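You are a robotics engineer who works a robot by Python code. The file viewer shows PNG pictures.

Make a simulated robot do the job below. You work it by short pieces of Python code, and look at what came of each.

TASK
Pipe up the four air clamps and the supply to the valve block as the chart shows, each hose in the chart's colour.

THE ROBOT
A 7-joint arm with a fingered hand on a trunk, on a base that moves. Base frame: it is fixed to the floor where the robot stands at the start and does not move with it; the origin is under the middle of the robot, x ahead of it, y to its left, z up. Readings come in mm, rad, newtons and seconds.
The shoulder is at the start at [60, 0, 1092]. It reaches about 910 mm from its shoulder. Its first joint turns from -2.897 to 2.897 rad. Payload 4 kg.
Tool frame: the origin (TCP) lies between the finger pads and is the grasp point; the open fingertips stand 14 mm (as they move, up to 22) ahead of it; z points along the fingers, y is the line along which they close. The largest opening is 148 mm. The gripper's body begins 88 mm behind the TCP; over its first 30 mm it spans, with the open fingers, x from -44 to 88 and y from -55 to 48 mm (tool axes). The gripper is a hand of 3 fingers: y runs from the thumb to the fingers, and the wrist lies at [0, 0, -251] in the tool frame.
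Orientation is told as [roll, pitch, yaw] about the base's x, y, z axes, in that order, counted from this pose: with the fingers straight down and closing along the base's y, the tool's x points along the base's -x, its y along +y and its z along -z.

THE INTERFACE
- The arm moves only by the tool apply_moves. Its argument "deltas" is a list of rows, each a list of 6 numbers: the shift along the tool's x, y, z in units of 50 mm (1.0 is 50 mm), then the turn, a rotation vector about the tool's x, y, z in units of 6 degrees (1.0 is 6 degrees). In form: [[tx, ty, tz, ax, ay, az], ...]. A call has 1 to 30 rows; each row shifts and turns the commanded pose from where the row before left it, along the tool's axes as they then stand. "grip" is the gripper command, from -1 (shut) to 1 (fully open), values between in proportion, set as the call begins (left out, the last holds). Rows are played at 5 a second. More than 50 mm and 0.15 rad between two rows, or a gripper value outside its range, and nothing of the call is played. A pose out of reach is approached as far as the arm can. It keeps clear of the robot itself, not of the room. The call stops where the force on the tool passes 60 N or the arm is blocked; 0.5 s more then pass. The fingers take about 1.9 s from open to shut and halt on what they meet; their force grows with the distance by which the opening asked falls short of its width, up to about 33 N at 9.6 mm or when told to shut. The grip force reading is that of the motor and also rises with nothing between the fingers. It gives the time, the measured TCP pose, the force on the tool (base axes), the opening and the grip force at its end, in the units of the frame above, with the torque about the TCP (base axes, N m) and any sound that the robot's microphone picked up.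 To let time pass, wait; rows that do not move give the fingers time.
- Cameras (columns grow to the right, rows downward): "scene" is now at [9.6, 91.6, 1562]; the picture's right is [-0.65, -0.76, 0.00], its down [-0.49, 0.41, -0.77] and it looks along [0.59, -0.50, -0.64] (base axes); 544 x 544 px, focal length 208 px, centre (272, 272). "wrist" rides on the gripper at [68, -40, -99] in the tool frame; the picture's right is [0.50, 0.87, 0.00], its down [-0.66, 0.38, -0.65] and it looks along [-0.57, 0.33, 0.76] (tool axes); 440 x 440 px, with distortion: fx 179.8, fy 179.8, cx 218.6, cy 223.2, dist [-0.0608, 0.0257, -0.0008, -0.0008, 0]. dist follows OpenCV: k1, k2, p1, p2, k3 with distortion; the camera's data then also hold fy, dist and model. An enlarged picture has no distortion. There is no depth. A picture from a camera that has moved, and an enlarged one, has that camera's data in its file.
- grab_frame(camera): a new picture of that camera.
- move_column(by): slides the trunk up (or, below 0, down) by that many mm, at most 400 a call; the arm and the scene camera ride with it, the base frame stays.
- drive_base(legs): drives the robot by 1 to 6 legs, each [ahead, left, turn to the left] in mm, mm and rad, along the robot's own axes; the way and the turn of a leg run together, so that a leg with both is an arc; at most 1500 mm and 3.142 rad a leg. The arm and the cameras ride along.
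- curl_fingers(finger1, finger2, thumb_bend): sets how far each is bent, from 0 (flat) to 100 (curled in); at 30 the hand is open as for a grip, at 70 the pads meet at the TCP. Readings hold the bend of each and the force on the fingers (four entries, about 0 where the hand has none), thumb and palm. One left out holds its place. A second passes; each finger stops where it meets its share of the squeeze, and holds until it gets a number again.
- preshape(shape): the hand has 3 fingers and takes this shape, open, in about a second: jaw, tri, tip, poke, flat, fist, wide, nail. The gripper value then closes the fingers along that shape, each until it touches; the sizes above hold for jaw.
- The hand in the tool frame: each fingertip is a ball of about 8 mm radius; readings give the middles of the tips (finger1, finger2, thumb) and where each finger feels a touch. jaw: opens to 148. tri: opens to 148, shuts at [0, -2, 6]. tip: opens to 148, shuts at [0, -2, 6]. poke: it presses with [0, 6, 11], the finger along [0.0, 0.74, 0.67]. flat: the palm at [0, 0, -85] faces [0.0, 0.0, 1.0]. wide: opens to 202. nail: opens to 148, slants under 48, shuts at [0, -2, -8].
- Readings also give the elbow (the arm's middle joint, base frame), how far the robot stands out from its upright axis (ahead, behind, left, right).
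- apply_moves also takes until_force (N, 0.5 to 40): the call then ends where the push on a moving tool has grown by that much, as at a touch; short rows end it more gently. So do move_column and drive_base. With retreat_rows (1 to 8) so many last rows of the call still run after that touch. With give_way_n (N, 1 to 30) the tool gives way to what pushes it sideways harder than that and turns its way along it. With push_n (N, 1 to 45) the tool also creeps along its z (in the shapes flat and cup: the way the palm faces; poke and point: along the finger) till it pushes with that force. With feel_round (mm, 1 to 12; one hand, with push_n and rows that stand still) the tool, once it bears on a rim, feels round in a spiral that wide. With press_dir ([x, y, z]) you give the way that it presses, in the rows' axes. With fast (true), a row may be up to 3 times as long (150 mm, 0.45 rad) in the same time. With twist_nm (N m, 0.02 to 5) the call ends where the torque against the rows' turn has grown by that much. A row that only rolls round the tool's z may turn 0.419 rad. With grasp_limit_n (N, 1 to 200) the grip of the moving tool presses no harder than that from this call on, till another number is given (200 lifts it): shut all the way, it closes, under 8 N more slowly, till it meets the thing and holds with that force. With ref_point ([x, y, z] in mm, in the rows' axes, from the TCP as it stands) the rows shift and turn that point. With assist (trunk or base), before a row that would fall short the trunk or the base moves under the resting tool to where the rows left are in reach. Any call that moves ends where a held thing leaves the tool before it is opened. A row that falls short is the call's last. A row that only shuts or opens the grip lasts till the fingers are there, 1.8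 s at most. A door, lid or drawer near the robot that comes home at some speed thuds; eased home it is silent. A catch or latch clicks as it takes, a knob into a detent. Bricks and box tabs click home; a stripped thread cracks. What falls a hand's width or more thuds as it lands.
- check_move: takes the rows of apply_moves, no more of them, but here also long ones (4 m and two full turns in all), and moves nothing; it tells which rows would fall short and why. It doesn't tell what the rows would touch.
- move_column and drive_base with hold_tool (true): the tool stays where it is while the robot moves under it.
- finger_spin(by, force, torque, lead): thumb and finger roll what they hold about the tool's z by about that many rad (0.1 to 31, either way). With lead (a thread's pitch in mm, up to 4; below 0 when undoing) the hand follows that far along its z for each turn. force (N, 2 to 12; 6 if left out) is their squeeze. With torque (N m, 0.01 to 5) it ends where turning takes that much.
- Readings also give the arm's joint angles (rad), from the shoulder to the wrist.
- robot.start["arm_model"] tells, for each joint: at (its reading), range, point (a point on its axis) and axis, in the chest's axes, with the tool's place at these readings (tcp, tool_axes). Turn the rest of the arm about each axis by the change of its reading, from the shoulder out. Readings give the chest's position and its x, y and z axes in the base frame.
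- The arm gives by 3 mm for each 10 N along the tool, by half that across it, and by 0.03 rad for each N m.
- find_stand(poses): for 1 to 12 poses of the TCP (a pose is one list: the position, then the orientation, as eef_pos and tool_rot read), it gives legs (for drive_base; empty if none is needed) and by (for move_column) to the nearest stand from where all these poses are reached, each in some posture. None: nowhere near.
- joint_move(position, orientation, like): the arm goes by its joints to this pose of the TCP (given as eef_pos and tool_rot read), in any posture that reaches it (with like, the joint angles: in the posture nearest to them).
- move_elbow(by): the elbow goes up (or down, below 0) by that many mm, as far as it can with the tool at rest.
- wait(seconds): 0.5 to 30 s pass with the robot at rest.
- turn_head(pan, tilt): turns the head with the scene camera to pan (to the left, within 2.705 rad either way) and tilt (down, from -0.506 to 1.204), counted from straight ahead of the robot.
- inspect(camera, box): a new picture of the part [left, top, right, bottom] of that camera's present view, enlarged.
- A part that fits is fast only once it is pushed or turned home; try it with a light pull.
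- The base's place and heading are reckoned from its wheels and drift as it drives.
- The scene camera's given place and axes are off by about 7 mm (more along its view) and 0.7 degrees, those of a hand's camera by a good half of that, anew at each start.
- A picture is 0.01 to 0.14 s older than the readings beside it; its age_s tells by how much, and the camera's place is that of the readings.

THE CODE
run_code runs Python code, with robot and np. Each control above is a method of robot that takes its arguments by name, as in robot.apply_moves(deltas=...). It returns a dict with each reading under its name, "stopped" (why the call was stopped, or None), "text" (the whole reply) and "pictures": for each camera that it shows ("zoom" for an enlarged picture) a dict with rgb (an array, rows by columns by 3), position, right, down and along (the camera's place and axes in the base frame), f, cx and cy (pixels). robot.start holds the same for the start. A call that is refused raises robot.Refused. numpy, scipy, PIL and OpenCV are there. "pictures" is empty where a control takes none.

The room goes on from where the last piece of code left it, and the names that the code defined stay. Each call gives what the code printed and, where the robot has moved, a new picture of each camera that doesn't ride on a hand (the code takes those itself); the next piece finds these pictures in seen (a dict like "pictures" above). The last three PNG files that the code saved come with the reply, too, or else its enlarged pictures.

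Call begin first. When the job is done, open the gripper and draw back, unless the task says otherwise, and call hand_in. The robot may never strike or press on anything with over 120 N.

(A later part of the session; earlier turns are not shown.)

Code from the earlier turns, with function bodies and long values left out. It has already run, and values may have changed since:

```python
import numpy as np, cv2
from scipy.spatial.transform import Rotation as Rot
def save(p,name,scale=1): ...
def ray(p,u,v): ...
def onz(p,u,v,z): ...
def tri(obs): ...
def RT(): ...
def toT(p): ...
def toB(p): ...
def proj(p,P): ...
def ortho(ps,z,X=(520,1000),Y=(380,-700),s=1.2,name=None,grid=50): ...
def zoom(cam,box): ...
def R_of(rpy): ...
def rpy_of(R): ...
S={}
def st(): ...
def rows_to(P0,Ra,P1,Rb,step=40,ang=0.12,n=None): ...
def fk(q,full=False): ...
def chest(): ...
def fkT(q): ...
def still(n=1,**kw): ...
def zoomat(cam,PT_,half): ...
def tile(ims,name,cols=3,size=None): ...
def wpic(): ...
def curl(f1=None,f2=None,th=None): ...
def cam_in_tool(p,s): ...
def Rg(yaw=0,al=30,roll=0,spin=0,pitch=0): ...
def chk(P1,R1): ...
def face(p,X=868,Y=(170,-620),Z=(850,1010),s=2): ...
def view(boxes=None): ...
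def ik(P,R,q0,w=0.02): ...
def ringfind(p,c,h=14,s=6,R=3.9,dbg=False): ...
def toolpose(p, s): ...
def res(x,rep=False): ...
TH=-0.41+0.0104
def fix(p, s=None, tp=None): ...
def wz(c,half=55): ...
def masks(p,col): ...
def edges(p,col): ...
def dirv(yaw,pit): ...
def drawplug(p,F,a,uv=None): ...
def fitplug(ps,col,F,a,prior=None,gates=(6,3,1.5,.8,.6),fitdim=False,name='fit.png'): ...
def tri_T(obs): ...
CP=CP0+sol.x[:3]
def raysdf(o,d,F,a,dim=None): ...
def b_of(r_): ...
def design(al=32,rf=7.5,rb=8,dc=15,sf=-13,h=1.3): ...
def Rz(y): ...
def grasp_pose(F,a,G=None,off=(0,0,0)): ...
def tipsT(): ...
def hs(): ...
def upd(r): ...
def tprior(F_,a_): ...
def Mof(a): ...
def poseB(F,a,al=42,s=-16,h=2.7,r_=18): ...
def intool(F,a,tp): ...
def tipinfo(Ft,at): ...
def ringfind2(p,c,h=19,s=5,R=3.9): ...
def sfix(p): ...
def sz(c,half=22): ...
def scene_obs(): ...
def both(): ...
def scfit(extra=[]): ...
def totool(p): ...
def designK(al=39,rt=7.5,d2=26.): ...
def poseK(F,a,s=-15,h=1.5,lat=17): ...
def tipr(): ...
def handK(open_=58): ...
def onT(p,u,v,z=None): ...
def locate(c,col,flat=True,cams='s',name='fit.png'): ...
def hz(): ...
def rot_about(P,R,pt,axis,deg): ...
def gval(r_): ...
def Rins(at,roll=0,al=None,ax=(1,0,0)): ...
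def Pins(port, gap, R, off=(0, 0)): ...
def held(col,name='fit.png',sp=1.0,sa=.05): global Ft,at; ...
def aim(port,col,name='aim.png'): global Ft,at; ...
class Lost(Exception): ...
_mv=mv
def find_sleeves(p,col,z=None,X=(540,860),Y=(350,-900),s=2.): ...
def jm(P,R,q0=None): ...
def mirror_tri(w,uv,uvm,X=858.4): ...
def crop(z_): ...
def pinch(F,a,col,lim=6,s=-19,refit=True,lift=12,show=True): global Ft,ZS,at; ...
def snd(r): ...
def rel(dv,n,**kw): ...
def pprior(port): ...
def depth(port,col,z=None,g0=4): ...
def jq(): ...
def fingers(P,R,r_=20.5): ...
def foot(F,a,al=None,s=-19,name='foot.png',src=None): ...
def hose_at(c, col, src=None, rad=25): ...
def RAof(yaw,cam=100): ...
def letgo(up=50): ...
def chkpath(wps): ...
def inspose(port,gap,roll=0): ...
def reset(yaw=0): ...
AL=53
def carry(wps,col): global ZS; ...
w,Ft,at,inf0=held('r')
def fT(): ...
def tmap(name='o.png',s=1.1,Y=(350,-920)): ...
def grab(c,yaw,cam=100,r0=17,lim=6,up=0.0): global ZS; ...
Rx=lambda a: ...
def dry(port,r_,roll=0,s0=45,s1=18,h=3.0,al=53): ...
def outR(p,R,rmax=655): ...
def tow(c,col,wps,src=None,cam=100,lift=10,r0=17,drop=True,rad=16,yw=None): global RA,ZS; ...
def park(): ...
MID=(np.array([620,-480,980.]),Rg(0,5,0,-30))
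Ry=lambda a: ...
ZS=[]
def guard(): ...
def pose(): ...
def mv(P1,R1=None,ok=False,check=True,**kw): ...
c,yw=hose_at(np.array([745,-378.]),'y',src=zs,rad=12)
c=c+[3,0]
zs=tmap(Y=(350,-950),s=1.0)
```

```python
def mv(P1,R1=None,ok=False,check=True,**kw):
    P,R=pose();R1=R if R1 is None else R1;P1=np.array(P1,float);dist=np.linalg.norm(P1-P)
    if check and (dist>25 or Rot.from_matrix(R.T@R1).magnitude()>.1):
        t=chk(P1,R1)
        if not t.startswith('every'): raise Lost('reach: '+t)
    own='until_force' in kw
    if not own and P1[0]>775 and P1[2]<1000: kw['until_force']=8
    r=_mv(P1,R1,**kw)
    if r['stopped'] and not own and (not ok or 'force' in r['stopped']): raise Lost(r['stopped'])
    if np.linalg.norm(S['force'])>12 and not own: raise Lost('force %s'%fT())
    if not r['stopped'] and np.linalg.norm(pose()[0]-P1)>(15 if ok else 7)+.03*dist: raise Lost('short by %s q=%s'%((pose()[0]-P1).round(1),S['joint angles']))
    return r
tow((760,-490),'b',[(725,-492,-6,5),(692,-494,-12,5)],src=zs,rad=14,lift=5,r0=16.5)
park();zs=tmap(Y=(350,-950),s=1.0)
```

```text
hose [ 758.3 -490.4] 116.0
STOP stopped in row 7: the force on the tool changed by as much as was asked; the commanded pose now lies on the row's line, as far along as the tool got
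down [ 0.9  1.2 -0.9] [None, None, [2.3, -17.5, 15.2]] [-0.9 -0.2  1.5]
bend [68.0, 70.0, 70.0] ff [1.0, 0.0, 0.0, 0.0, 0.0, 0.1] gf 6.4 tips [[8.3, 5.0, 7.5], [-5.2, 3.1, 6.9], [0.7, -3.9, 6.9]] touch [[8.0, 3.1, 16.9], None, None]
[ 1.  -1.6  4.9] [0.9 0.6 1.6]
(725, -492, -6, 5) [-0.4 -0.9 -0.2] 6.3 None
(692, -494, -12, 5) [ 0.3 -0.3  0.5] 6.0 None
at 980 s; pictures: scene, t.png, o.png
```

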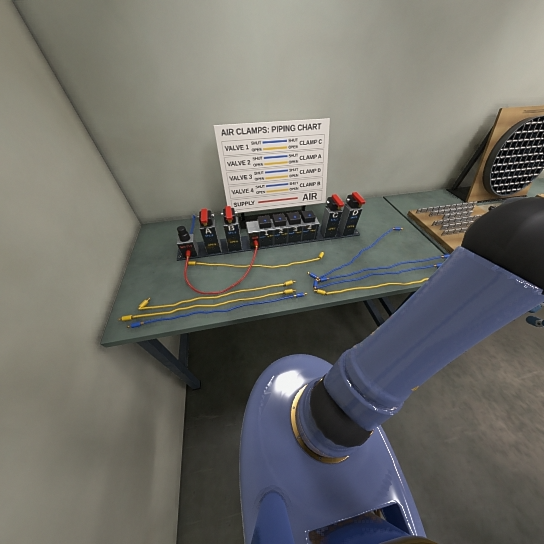

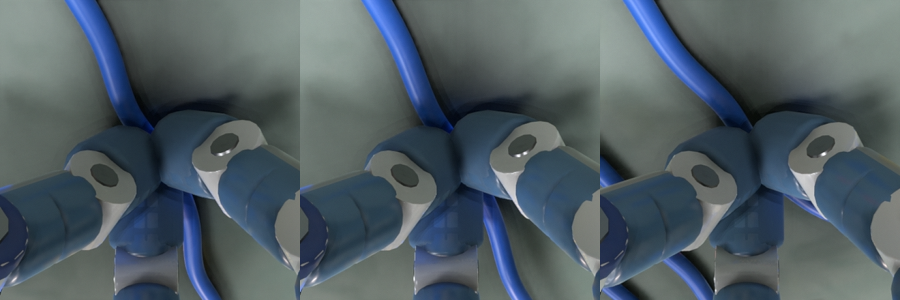

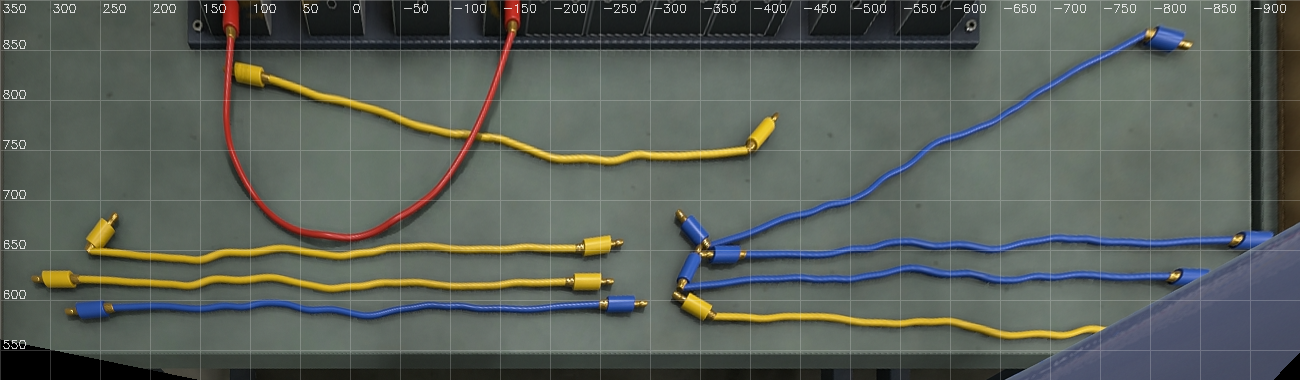

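```python
mv(*MID)
tow((748,-372),'y',[(745,-430,0,8),(742,-490,0,8)],src=zs,rad=12,lift=8,r0=16.5)
park();zs=tmap(Y=(350,-950),s=1.0)
```

```text
hose [ 747.4 -372. ] 97.8
STOP stopped in row 7: the force on the tool changed by as much as was asked; the commanded pose now lies on the row's line, as far along as the tool got
down [1.6 2.2 0.8] [None, None, [0.3, -18.6, 15.0]] [-0.2 -0.3  0.3]
bend [68.0, 69.0, 70.0] ff [0.1, 0.0, 0.0, 0.0, 4.5, 0.1] gf 6.0 tips [[7.7, 7.6, 6.7], [-6.8, 6.5, 7.5], [0.6, -9.9, 8.5]] touch [None, None, [-0.5, -12.3, 16.5]]
[-1.3 -0.3  4.9] [0.3 1.5 1. ]
(745, -430, 0, 8) [-0.8  0.1  0.3] 5.8 None
(742, -490, 0, 8) [-0.5  0.6 -0.4] 2.9 None
at 1001 s; pictures: scene, t.png, o.png
```

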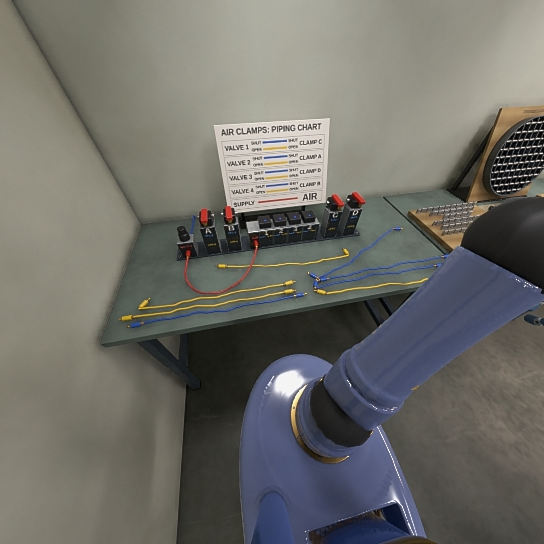

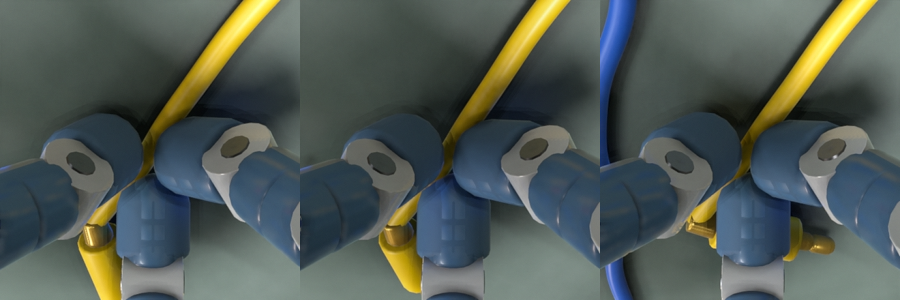

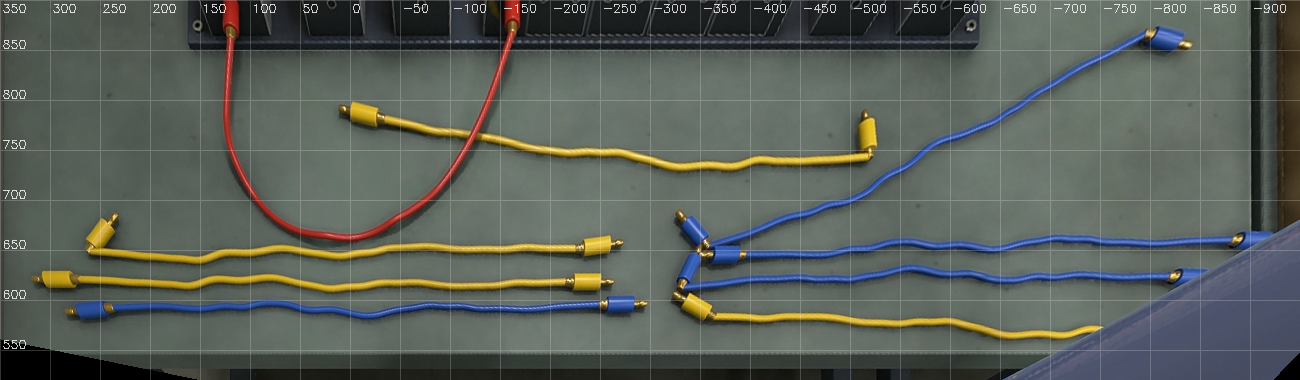

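```python
F,a=locate([787,-5],'y');F=F+[1.5,0,0]
o=foot(F,a,name=None) if False else foot(F,a)
P_,R_=poseB(F,a,AL,s=-20,h=2,r_=17.3);print(AL,P_)
yw=np.degrees(np.arctan2(a[1],a[0]))
print(chkpath([MID,(P_+[-30,0,90],R_),(P_,R_),(np.array([715,0,897.]),Rg(45,AL,0,-30)),(np.array([760,12,897.]),Rg(10,AL,0,-30)),inspose('AO',-8)]))
```

```text
plug [785.6  -2.3 846.7] yaw 76.1 pitch -0.0 [189] 0.12
53 [782.395 -21.256 859.247]
every row is in reach
at 1001 s; pictures: scene, fit.png, foot.png
```

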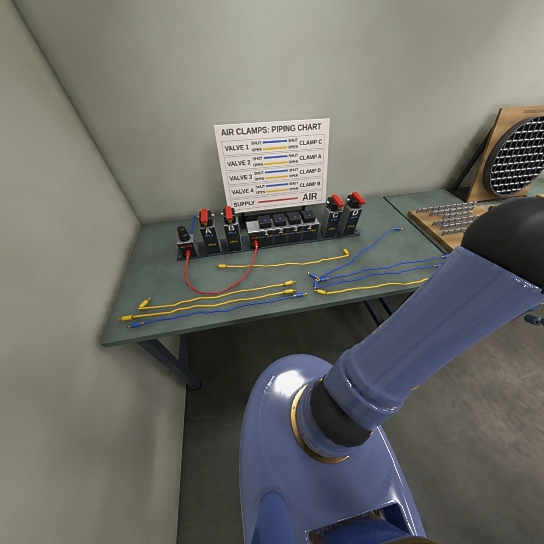

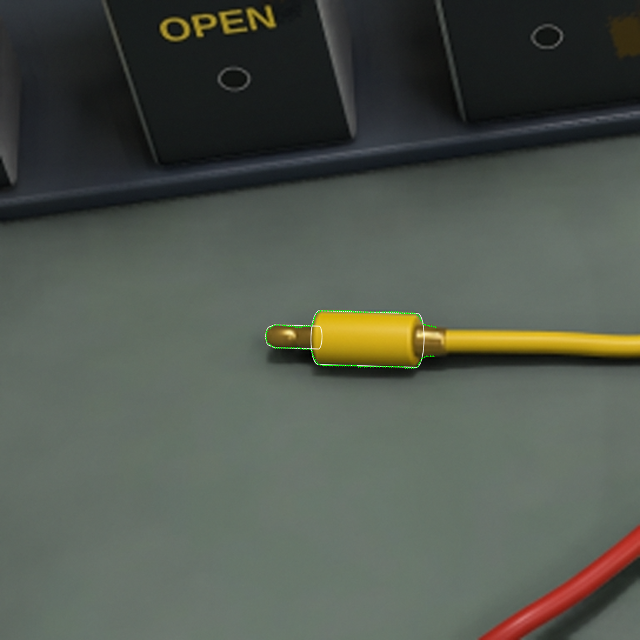

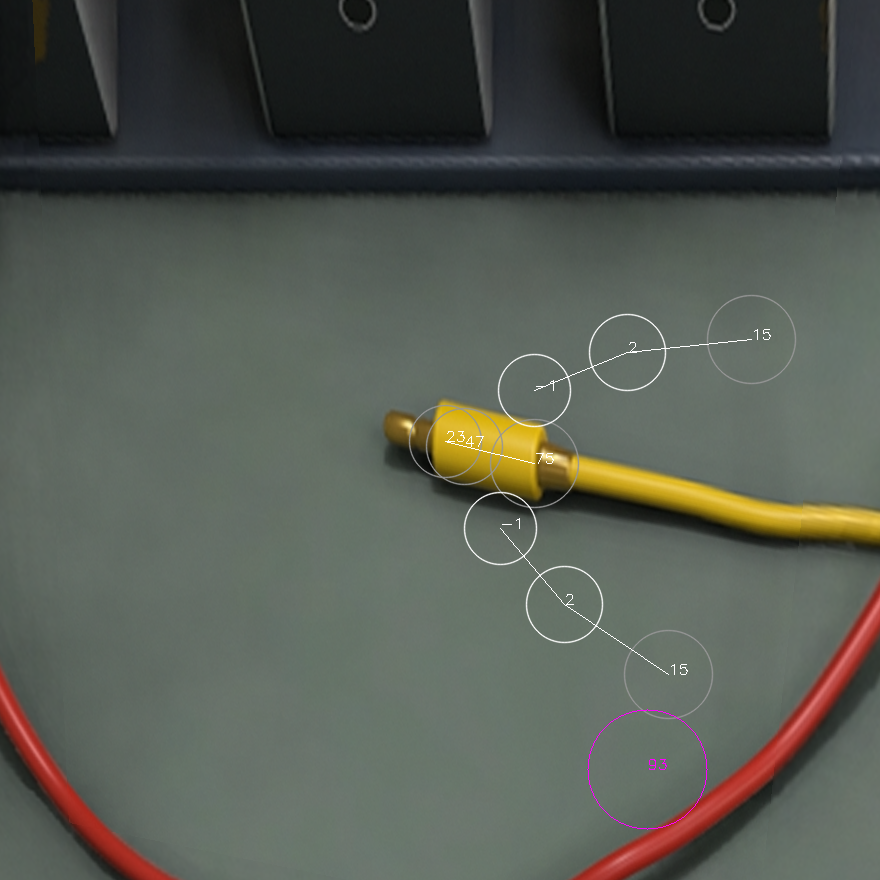

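```python
still(1,grip=gval(20.5),grasp_limit_n=200)
mv(*MID);mv(P_+[-30,0,90],R_);print(S['joint angles'])
pinch(F,a,'y',s=-20)
print(Ft,at,S['joint angles'])
```

```text
[0.353, 0.51, 0.489, 1.799, 0.953, 0.824, -0.887]
refit [0.6 0.3 0. ] [ 0.238  0.971 -0.002] [160] 0.133
STOP stopped in row 5: the force on the tool changed by as much as was asked; the commanded pose now lies on the row's line, as far along as the tool got
down [-1.7  0.5  2.5] [0.0, 0.0, 0.0, 0.1, 2.0, 0.1] [None, None, [-5.3, -21.4, 14.5]]
bend [69.0, 67.0, 66.0] ff [0.1, 1.8, 0.1, 0.1, 1.8, 0.1] gf 3.0 tips [[10.5, 4.7, 4.8], [-12.7, 8.2, 5.8], [0.1, -14.2, 6.1]] touch [None, [-10.5, 1.7, 6.5], [-4.5, -9.8, 6.3]]
STOP stopped in row 4: the force on the tool changed by as much as was asked; the commanded pose now lies on the row's line, as far along as the tool got
bend [69.0, 67.0, 66.0] ff [0.0, 3.6, 0.1, 0.1, 3.2, 0.0] gf 3.0 tips [[10.5, 4.7, 4.8], [-12.4, 9.2, 5.0], [-0.1, -13.0, 4.5]] touch [None, [-9.9, 3.2, 6.1], [-3.9, -8.7, 6.0]]
seat [[-8.0, 2.9, 18.3], [-18.5, -12.5, 4.2], [-19.0, 12.9, 4.0]]
bend [69.0, 66.0, 66.0] ff [0.0, 2.6, 0.1, 0.0, 2.5, 0.0] gf 3.0 tips [[10.5, 4.7, 4.8], [-13.5, 7.6, 4.5], [0.1, -14.1, 5.0]] touch [None, [-10.9, 2.0, 6.8], [-5.1, -9.2, 7.0]]
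bend [72.0, 67.0, 66.0] ff [0.1, 5.3, 0.0, 0.0, 5.1, 0.0] gf 5.5 tips [[4.5, 3.0, 2.1], [-11.1, 7.7, 4.7], [-0.7, -12.7, 4.5]] touch [None, [-10.2, 2.4, 6.3], [-3.7, -9.8, 6.6]]
[ 1.137  2.274 22.114] [0.522 0.296 0.8  ] [0.323, 0.735, 0.483, 1.721, 0.949, 0.726, -1.005]
at 1019 s; pictures: scene, t.png
```

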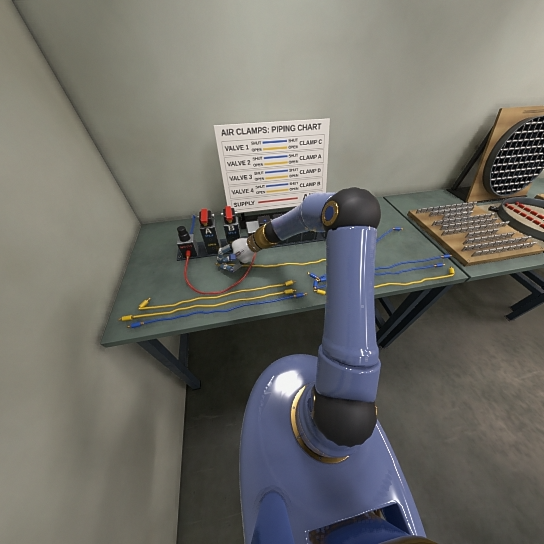

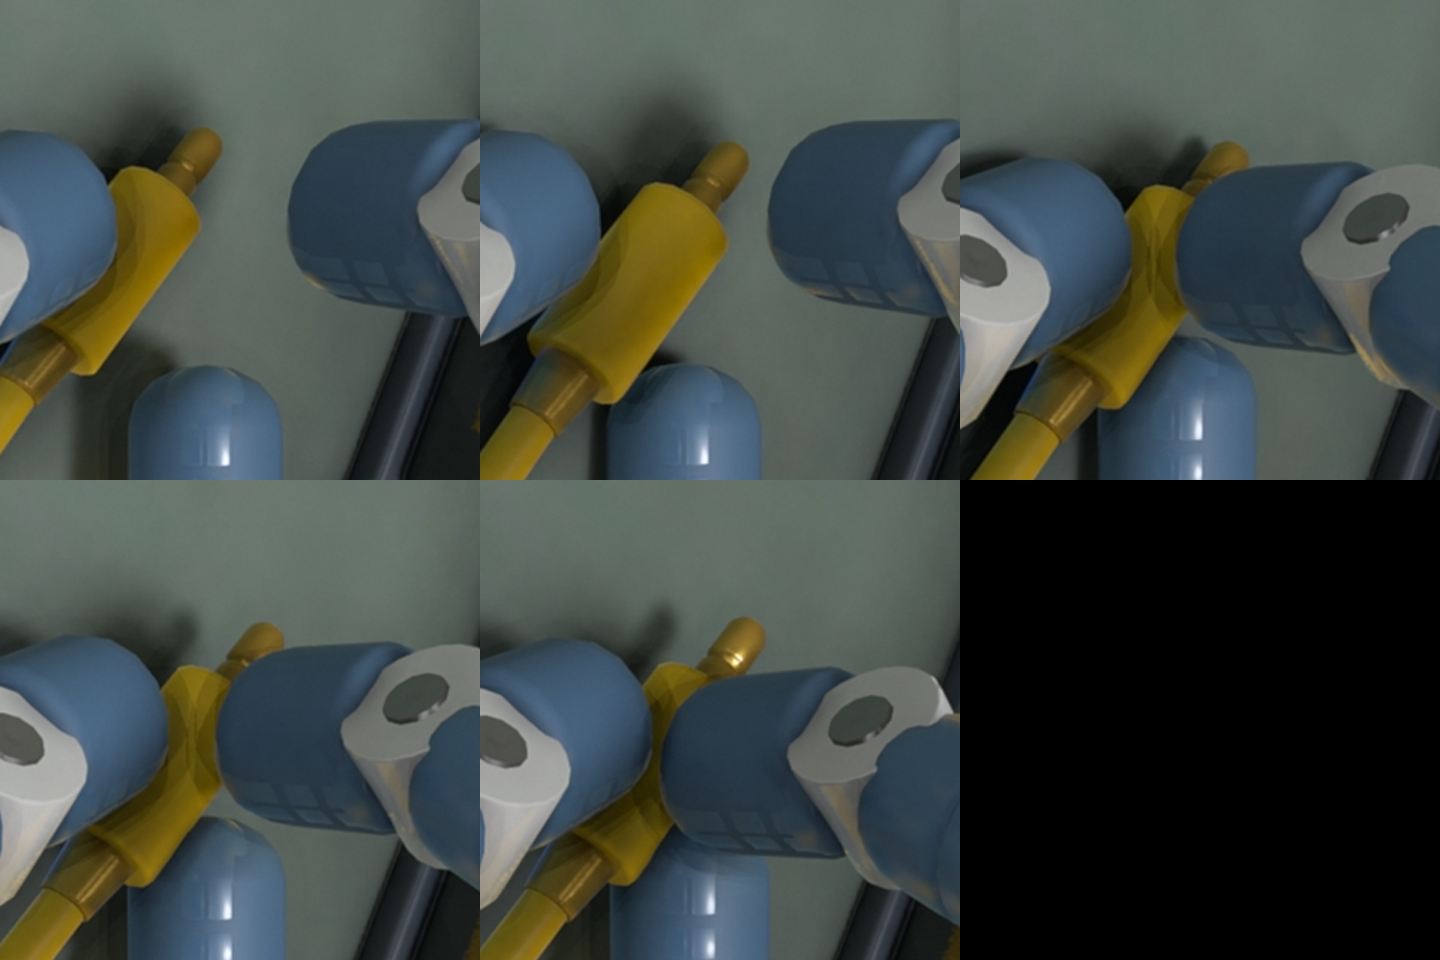

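```python
def W(x,y,yaw,z=890): return (np.array([x,y,z],float),Rg(yaw,AL,0,-30))
def carry(wps,col):
    global ZS
    ZS=[]
    try:
        for P1,R1 in wps:
            mv(P1,R1,step=18,ang=.08);print(pose()[0].round(0),S['finger forces'],S['bend'],fT(),S['joint angles']);ZS.append(hz())
            if max(S['finger forces'])<2: raise Lost('plug not in hand')
    finally:
        if ZS: tile([z_['rgb'] for z_ in ZS],'t.png',min(4,len(ZS)),330)
carry([W(735,-15,65,880),W(690,5,45,885),W(735,12,20),W(785,12,0)],'y')
```

```text
[734. -16. 879.] [0.0, 5.3, 0.0, 0.1, 5.0, 0.0] [72.0, 67.0, 66.0] [ 0.7  0.1 -0.5] [0.469, 0.576, 0.667, 2.061, 1.312, 0.469, -1.222]
[690.   5. 884.] [0.0, 4.1, 0.1, 0.0, 4.5, 0.1] [72.0, 67.0, 66.0] [ 1.1  0.2 -0.4] [0.237, 0.349, 0.592, 2.372, 2.532, 0.422, -1.969]
STOP stopped in row 1: the held thing left the tool; the commanded pose is now the measured one
Traceback (most recent call last):
  File "code125", line 11, in <module>
    carry([W(735,-15,65,880),W(690,5,45,885),W(735,12,20),W(785,12,0)],'y')
    ~~~~~^^^^^^^^^^^^^^^^^^^^^^^^^^^^^^^^^^^^^^^^^^^^^^^^^^^^^^^^^^^^^^^^^^
  File "code125", line 7, in carry
    mv(P1,R1,step=18,ang=.08);print(pose()[0].round(0),S['finger forces'],S['bend'],fT(),S['joint angles']);ZS.append(hz())
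    ~~^^^^^^^^^^^^^^^^^^^^^^^
  File "code121", line 9, in mv
    if r['stopped'] and not own and (not ok or 'force' in r['stopped']): raise Lost(r['stopped'])
                                                                         ^^^^^^^^^^^^^^^^^^^^^^^^
Lost: stopped in row 1: the held thing left the tool; the commanded pose is now the measured one
at 1023 s; pictures: scene, t.png
```

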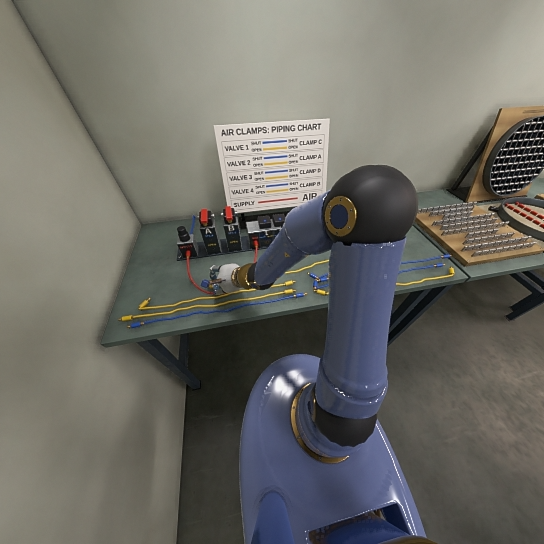

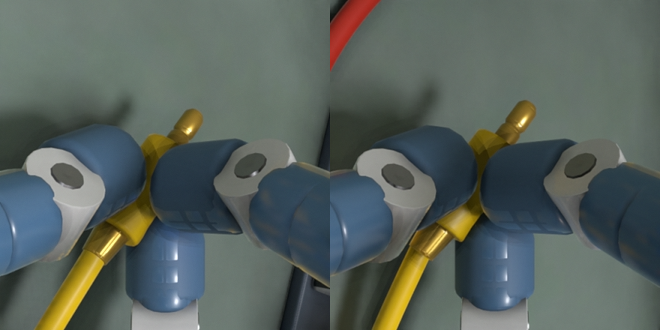

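```python
hs();print(pose()[0],S['joint angles'],snd({'text':S['text']}))
z=hz();w=wpic();s_=sz(np.array([720,-60,850.]),50)
tile([z['rgb'],w['rgb'],s_['rgb']],'t.png',3,480)
```

```text
bend [71.0, 71.0, 68.0] ff [0.0, 0.0, 0.0, 0.1, 0.0, 0.0] gf 6.1 tips [[5.7, 3.8, 5.0], [-6.3, 3.7, 3.0], [-0.2, -8.8, 4.1]] touch None
[689.645   5.109 883.7  ] [0.232, 0.349, 0.586, 2.374, 2.534, 0.422, -1.967] []
at 1023 s; pictures: t.png
```

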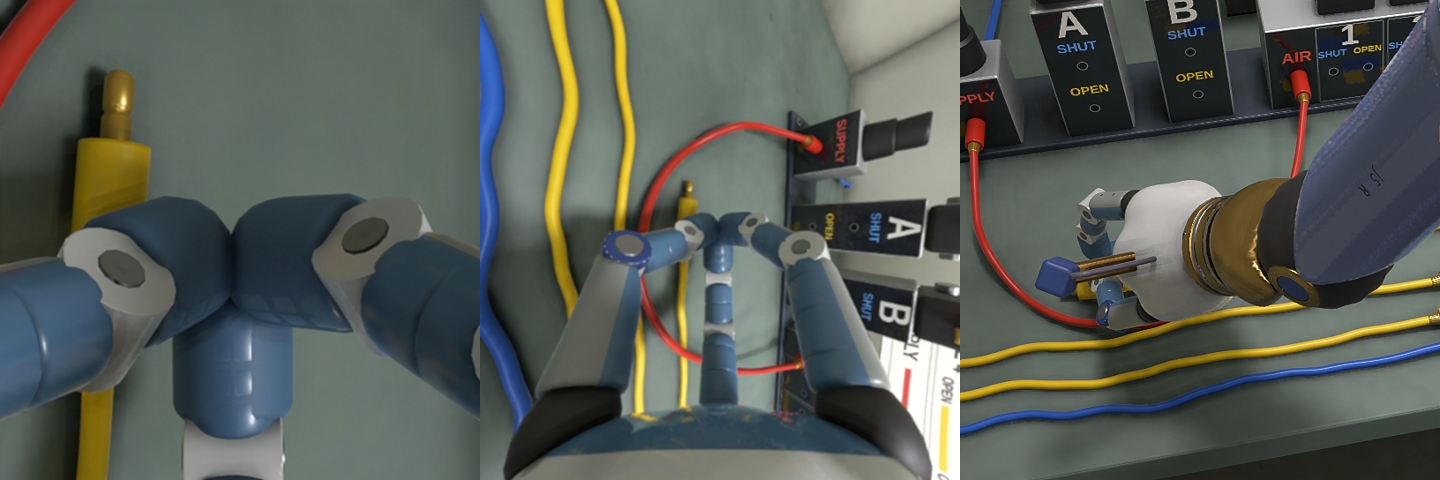

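```python
mv(pose()[0]+[30,-20,70],Rg(65,45,0,-30));print(S['joint angles'])
mv([680,-250,990],Rg(50,20,0,-30));print(S['joint angles'])
mv(*MID);park();print(S['joint angles']);zs=tmap(Y=(350,-950),s=1.0)
```

```text
[0.435, 0.332, 0.668, 1.99, 0.857, 0.572, -0.59]
[0.541, 0.124, 0.342, 1.874, 0.321, 1.004, -0.182]
[1.169, 0.365, -0.323, 1.482, 0.171, 1.138, 0.75]
at 1030 s; pictures: scene, o.png
```

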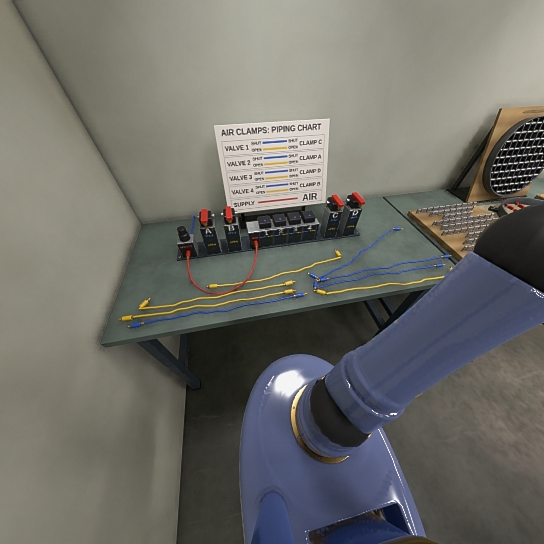

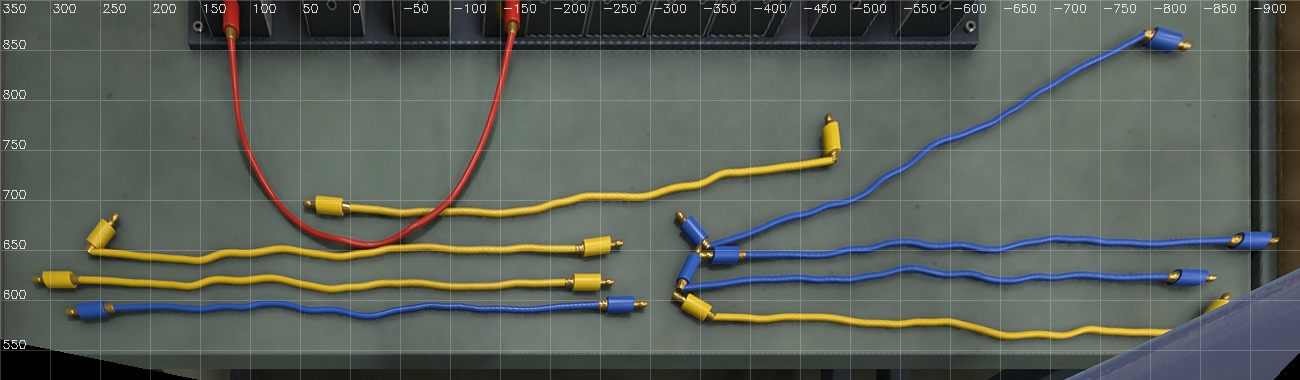

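```python
mv(*MID)
tow((691,-24),'y',[(715,-30,-4,8),(738,-40,-8,8),(736,-60,-8,6)],src=zs,rad=12,lift=8,r0=16.5)
mv([720,-100,960]);mv(*MID);park();zs=tmap(Y=(350,-950),s=1.0)
```

```text
hose [690.6 -23.7] 83.7
STOP stopped in row 8: the force on the tool changed by as much as was asked; the commanded pose now lies on the row's line, as far along as the tool got
down [ 1.   1.3 -0.6] [None, None, [0.2, -17.9, 15.1]] [ 0.  -0.5  0.5]
bend [68.0, 68.0, 70.0] ff [0.1, 0.7, 0.0, 0.1, 2.2, 0.0] gf 5.7 tips [[8.0, 5.7, 7.3], [-8.6, 6.5, 6.6], [0.3, -9.6, 6.7]] touch [None, [-10.2, 0.6, 15.8], [-0.2, -12.3, 16.4]]
[1.1 0.  3. ] [0.2 1.3 1.3]
(715, -30, -4, 8) [ 0.1 -0.4  0.4] 5.3 None
(738, -40, -8, 8) [-0.6 -0.7 -0.5] 6.2 None
(736, -60, -8, 6) [-0.4 -0.2 -0.1] 5.8 None
at 1055 s; pictures: scene, t.png, o.png
```

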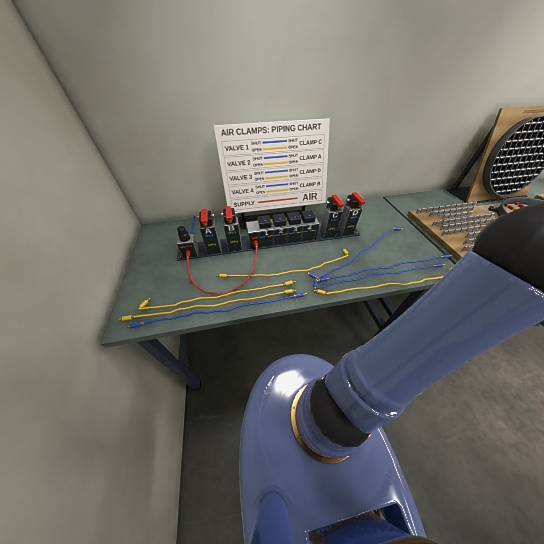

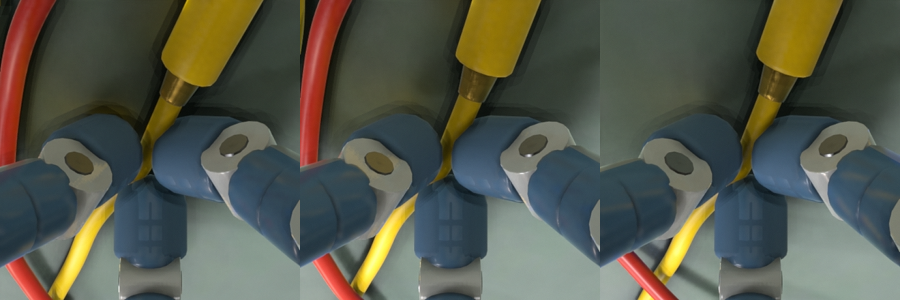

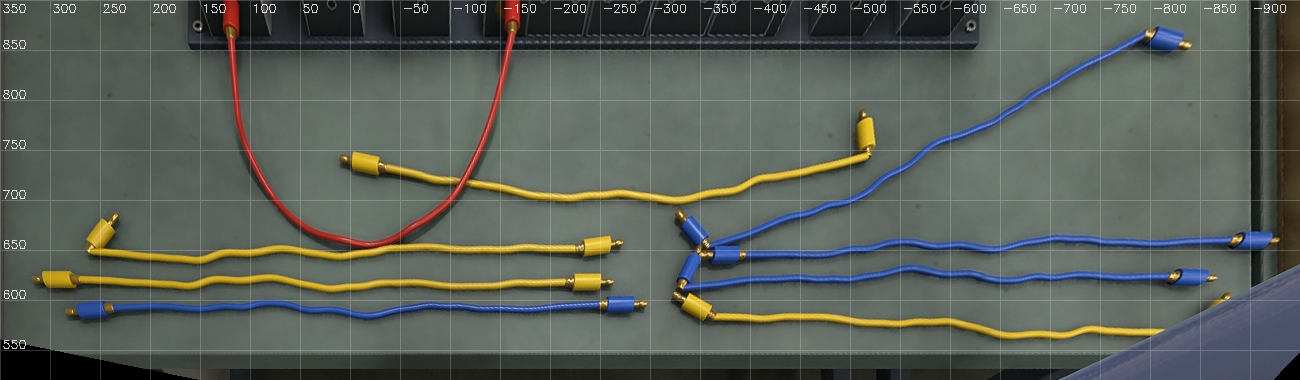

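```python
def W(x,y,yaw,roll=0,z=880):
    R=Rg(yaw,AL,roll,-30);return (np.array([x,y,z],float)-R@np.array([1.5,2.1,23.]),R)
def pick(c,col,s=-20,via=True,Fa=None):
    F,a=Fa if Fa is not None else locate(c,col,name=None)
    if Fa is None: F=F+[1.8,0,0]
    P_,R_=poseB(F,a,AL,s=s,h=2,r_=17.3)
    still(1,grip=gval(20.5),grasp_limit_n=200)
    if via: mv(*MID)
    mv(P_+[0,0,75],R_)
    pinch(F,a,col,s=s,show=False);print(Ft.round(1),at.round(3),S['joint angles'])
    return F,a
F,a=pick([738,-5],'y');Z1=[ZS[2],ZS[-1]]
wps=[W(745,5,75,-10,872),W(770,15,55,-25,878),W(795,15,28,-30,880),W(815,12.4,0,-30,879)]
print(chkpath(wps))
carry(wps,'y')
```

```text
plug [736.6  -3.4 846.7] yaw 77.8 pitch -0.0 [201] 0.116
refit [-2.   0.1 -0. ] [ 0.204  0.979 -0.002] [170] 0.122
STOP stopped in row 5: the force on the tool changed by as much as was asked; the commanded pose now lies on the row's line, as far along as the tool got
down [-0.2 -0.6  2.4] [0.0, 0.0, 0.1, 0.0, 1.6, 0.1] [None, None, [-4.2, -21.3, 14.4]]
bend [69.0, 66.0, 66.0] ff [0.1, 1.9, 0.1, 0.0, 1.8, 0.0] gf 3.2 tips [[9.6, 5.8, 4.0], [-13.4, 8.9, 5.1], [-0.2, -13.5, 5.0]] touch [None, [-11.2, 2.1, 6.4], [-4.1, -8.5, 6.0]]
STOP stopped in row 4: the force on the tool changed by as much as was asked; the commanded pose now lies on the row's line, as far along as the tool got
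bend [69.0, 67.0, 66.0] ff [0.0, 3.0, 0.2, 0.0, 3.4, 0.0] gf 3.3 tips [[9.6, 5.8, 4.0], [-12.2, 8.4, 4.9], [-0.3, -12.8, 5.1]] touch [None, [-10.6, 3.2, 6.1], [-4.2, -8.4, 5.4]]
seat [[-9.5, 0.6, 16.9], [-19.2, -12.7, 2.3], [-19.3, 11.6, 1.9]]
bend [69.0, 66.0, 66.0] ff [0.0, 2.6, 0.0, 0.0, 2.6, 0.0] gf 2.8 tips [[9.6, 5.8, 4.0], [-14.2, 8.4, 5.1], [0.3, -13.8, 5.0]] touch [None, [-10.7, 1.8, 5.6], [-4.1, -10.1, 5.7]]
bend [71.0, 67.0, 66.0] ff [0.1, 4.3, 0.0, 0.1, 4.3, 0.0] gf 5.8 tips [[5.8, 3.9, 2.1], [-12.2, 8.2, 5.0], [0.3, -13.8, 5.0]] touch [None, [-10.2, 1.9, 6.0], [-3.7, -9.7, 5.8]]
[ 2.3  1.9 21.2] [0.517 0.302 0.801] [0.499, 0.7, 0.684, 1.899, 0.883, 0.627, -1.035]
every row is in reach
[737. -13. 885.] [0.1, 5.0, 0.0, 0.1, 4.8, 0.0] [71.0, 67.0, 67.0] [ 0.8  0.4 -0.8] [0.611, 0.67, 0.857, 2.023, 1.056, 0.398, -1.271]
[755.   0. 890.] [0.0, 4.4, 0.1, 0.0, 4.3, 0.1] [71.0, 67.0, 67.0] [-0.2 -0.3  0.7] [0.789, 1.22, 1.482, 2.238, 0.784, -0.731, -1.278]
[774.  13. 887.] [0.0, 4.2, 0.0, 0.0, 4.4, 0.0] [72.0, 66.0, 67.0] [ 0.2 -0.  -0.4] [0.421, 1.21, 1.424, 2.147, 0.752, -1.386, -0.899]
STOP stopped in row 7: the held thing left the tool; the commanded pose is now the measured one
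Traceback (most recent call last):
  File "code129", line 15, in <module>
    carry(wps,'y')
    ~~~~~^^^^^^^^^
  File "code125", line 7, in carry
    mv(P1,R1,step=18,ang=.08);print(pose()[0].round(0),S['finger forces'],S['bend'],fT(),S['joint angles']);ZS.append(hz())
    ~~^^^^^^^^^^^^^^^^^^^^^^^
  File "code121", line 9, in mv
    if r['stopped'] and not own and (not ok or 'force' in r['stopped']): raise Lost(r['stopped'])
                                                                         ^^^^^^^^^^^^^^^^^^^^^^^^
Lost: stopped in row 7: the held thing left the tool; the commanded pose is now the measured one
at 1076 s; pictures: scene, t.png
```

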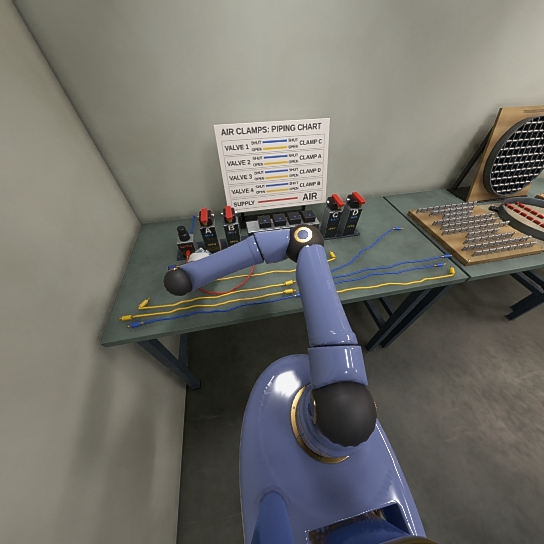

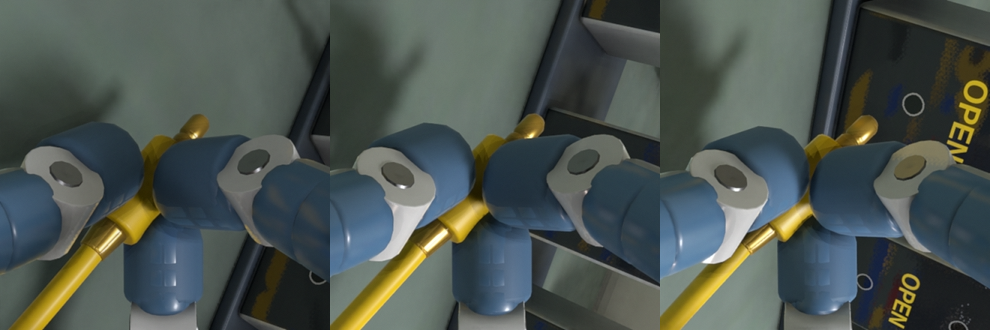

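```python
hs();print(pose()[0],S['joint angles'],toT(S['elbow']),snd({'text':S['text']}))
ZC=list(ZS)
Ft0,at0=Ft.copy(),at.copy()
ims=[]
for z in [Z1[1]]+ZC:
    Fn,an,inf=fitplug([totool(z)],'y',Ft0,at0,prior=lambda F_,a_:np.r_[(F_-19*a_-Ft0+19*at0)/1.5,(a_-at0)/.5],gates=(4,2,1,.6),name=None)
    Bm=Rg(0,AL,0,-30);print((Bm@(Fn-19*an-Ft0+19*at0)).round(1),(Bm@an).round(2),inf['n'],inf['rms']);ims.append(inf['ims'][0][150:750,150:750])
tile(ims+[hz()['rgb'],wpic()['rgb']],'t.png',3,450)
```

```text
bend [71.0, 71.0, 68.0] ff [0.0, 0.0, 0.0, 0.0, 0.0, 0.1] gf 6.6 tips [[7.4, 4.7, 4.4], [-8.0, 4.0, 3.7], [0.1, -8.7, 4.1]] touch None
[790.551  16.786 890.7  ] [0.166, 1.237, 1.388, 1.881, 0.892, -1.695, -0.749] [ 571.976 -246.275 1101.1  ] []
[ 0.4  0.3 -0.5] [ 1.   -0.02  0.02] [84] 0.118
[ 0.6  0.2 -1. ] [ 1.   -0.04  0.07] [93] 0.126
[ 0.5  0.6 -1.5] [ 0.99 -0.04  0.16] [114] 0.111
[ 0.3  1.4 -1.9] [ 0.97 -0.06  0.23] [111] 0.123
at 1077 s; pictures: t.png
```

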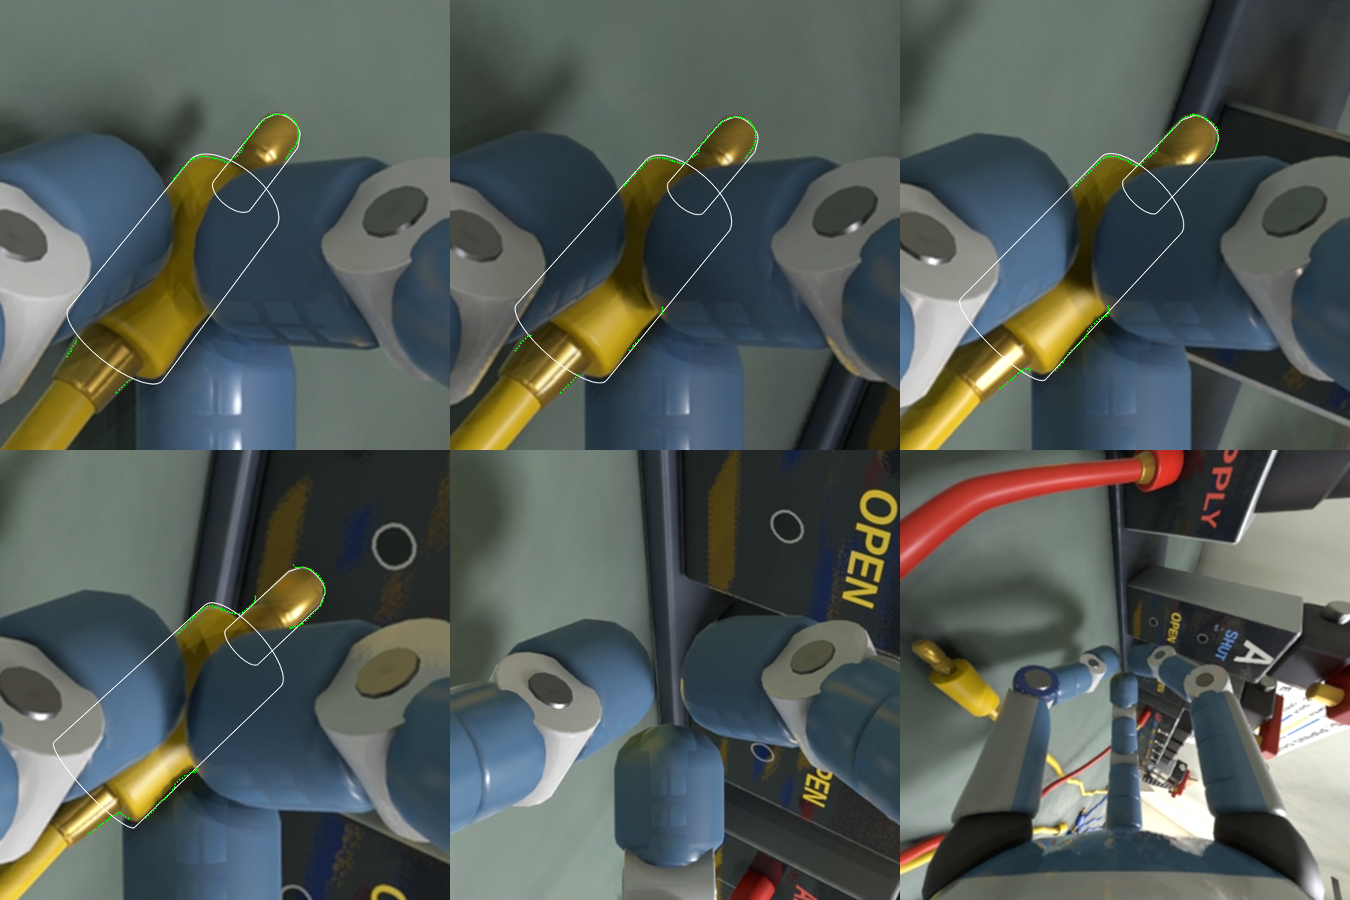

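```python
still(1,grip=gval(17),grasp_limit_n=200)
mv([740,0,960],Rg(15,45,-10,-30));print(S['joint angles'],toT(S['elbow']))
mv([680,-150,1020],Rg(15,20,0,-30));print(S['joint angles'],toT(S['elbow']))
jm(np.array([620,-400,1040.]),Rg(0,10,0,-30));park();print(S['joint angles']);zs=tmap(Y=(350,-950),s=1.0)
```

```text
[0.469, 1.22, 1.78, 2.063, 1.178, -1.557, -0.798] [ 546.623 -342.521 1116.   ]
[0.885, 1.183, 2.089, 1.911, 1.85, -1.67, -1.196] [ 470.665 -445.919 1141.2  ]
jm [0.54 0.03 0.06 1.79 0.09 1.17 0.54] [0.78, 0.026, 0.305, 1.789, 0.079, 1.173, 0.546] None
[1.278, 0.37, -0.182, 1.466, 0.112, 1.145, 0.792]
at 1088 s; pictures: scene, o.png
```

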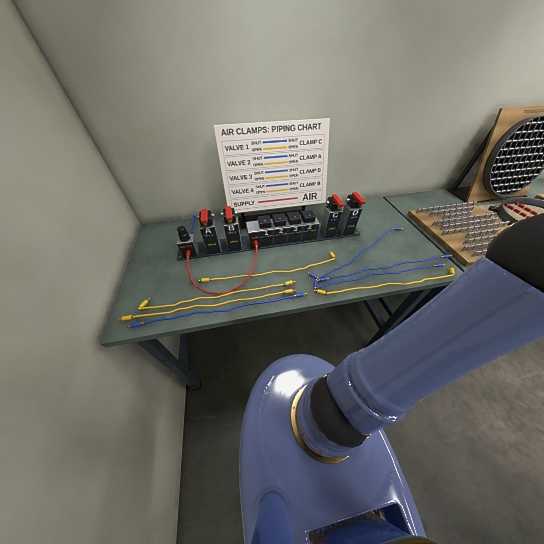

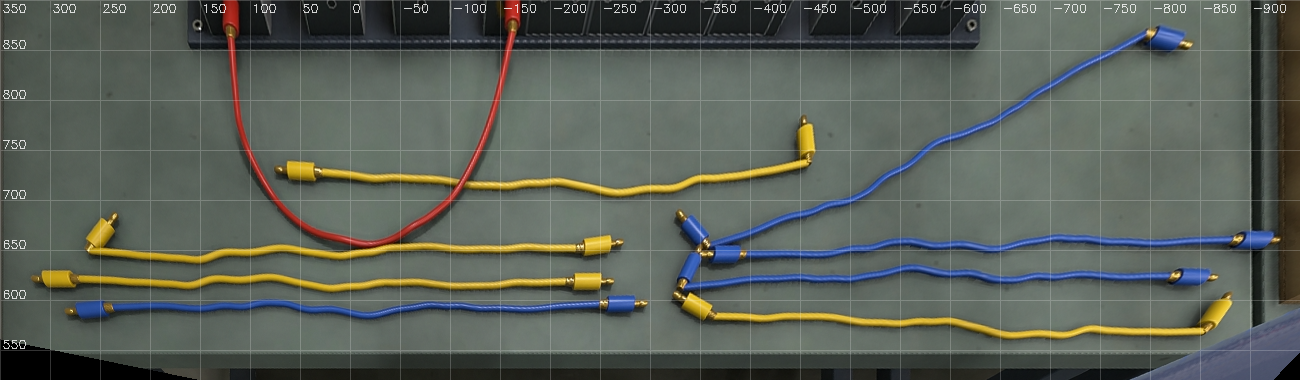

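```python
def mf(sec=3):
    r=upd(robot.wait(seconds=sec));f_=np.array(S['mean force']);c,s=np.cos(TH),np.sin(TH)
    return np.array([c*f_[0]+s*f_[1],-s*f_[0]+c*f_[1],f_[2]]).round(2)
Bm=Rg(0,53,0,-30)
def slip(col,F0,a0,z=None):
    z=z or hz();vr=(F0-CP)/np.linalg.norm(F0-CP);lat=Bm[1]
    Fn,an,inf=fitplug([totool(z)],col,F0,a0,prior=lambda F_,a_:np.r_[(F_-19*a_-F0+19*a0)@lat/.3,(F_-19*a_-F0+19*a0)/4,(a_-a0)/.5,(a_-a0)@lat/.05],gates=(4,2,1,.6),name=None)
    return (Bm@(Fn-19*an-F0+19*a0)).round(1),(Bm@an).round(2),inf['n'][0]
f_empty=mf(3);print('empty',f_empty)
F,a=pick([730,58],'y');Fa0=(Ft.copy(),at.copy())
Pl=pose()[0].copy()
for lab,d in [('z12',None),('again',None),('z33',[0,0,21]),('again',None)]:
    if d is not None: rel(d,3)
    m=mf(3);print(lab,m,slip('y',*Fa0),S['finger forces'],S['bend'],S.get('touch'))
```

```text
empty [-0.01  0.1   0.02]
plug [727.   61.1 846.7] yaw 86.2 pitch -0.0 [208] 0.105
refit [-0.7  0.8 -0. ] [ 0.064  0.998 -0.002] [166] 0.108
STOP stopped in row 4: the force on the tool changed by as much as was asked; the commanded pose now lies on the row's line, as far along as the tool got
down [ 0.  -0.6  1.5] [0.1, 0.1, 0.0, 0.0, 0.9, 0.0] [None, None, [-4.8, -21.1, 15.3]]
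bend [69.0, 67.0, 66.0] ff [0.0, 2.0, 0.0, 0.0, 1.9, 0.0] gf 2.5 tips [[9.5, 6.0, 3.9], [-12.0, 8.1, 4.7], [0.5, -15.0, 6.3]] touch [None, [-10.0, 2.3, 6.4], [-4.7, -10.0, 6.6]]
STOP stopped in row 4: the force on the tool changed by as much as was asked; the commanded pose now lies on the row's line, as far along as the tool got
bend [69.0, 67.0, 66.0] ff [0.0, 3.6, 0.0, 0.0, 3.3, 0.0] gf 2.9 tips [[9.5, 6.0, 3.9], [-12.0, 8.1, 4.7], [-0.3, -14.3, 5.0]] touch [None, [-9.6, 3.1, 6.2], [-4.0, -10.0, 7.0]]
seat [[-9.3, -0.8, 18.2], [-19.1, -13.3, 3.7], [-19.5, 11.9, 2.6]]
bend [69.0, 67.0, 66.0] ff [0.1, 2.6, 0.0, 0.0, 2.5, 0.0] gf 2.6 tips [[9.5, 6.0, 3.9], [-13.2, 6.3, 5.7], [0.0, -14.8, 6.9]] touch [None, [-9.7, 0.6, 6.4], [-3.5, -11.5, 7.5]]
bend [72.0, 67.0, 66.0] ff [0.0, 4.9, 0.0, 0.1, 4.7, 0.1] gf 6.0 tips [[4.5, 3.5, 1.6], [-10.2, 7.1, 5.6], [-0.6, -14.2, 5.2]] touch [None, [-9.6, 1.9, 5.8], [-4.3, -10.5, 6.0]]
[ 2.1  0.9 22.2] [0.517 0.3   0.802] [0.415, 0.799, 0.785, 1.789, 0.665, 0.613, -0.86]
z12 [ 0.1   0.03 -0.18] (array([-0.7, -0. , -0.3]), array([ 1.  , -0.03,  0.02]), 84) [0.0, 5.1, 0.0, 0.0, 4.5, 0.1] [72.0, 67.0, 66.0] [None, [-9.9, 1.8, 5.8], [-3.9, -10.5, 6.0]]
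again [ 0.01  0.11 -0.17] (array([-0.3, -0.1, -0.5]), array([ 1.  , -0.04,  0.02]), 84) [0.0, 5.1, 0.0, 0.0, 4.7, 0.1] [72.0, 67.0, 66.0] [None, [-9.8, 2.1, 5.8], [-4.6, -10.3, 6.5]]
z33 [ 0.22 -0.14 -0.37] (array([-1. , -0.1, -0.7]), array([0.98, 0.05, 0.21]), 81) [0.0, 5.0, 0.1, 0.1, 4.6, 0.1] [72.0, 67.0, 66.0] [None, [-10.2, 2.5, 6.9], [-4.1, -10.3, 6.5]]
again [ 0.04 -0.18 -0.34] (array([-1. , -0. , -0.7]), array([0.98, 0.05, 0.21]), 80) [0.1, 5.2, 0.0, 0.0, 4.7, 0.0] [72.0, 67.0, 66.0] [None, [-10.2, 1.7, 7.1], [-3.5, -10.2, 7.0]]
at 1120 s; pictures: scene, 1817_zoom.png, 1820_zoom.png, 1822_zoom.png
```

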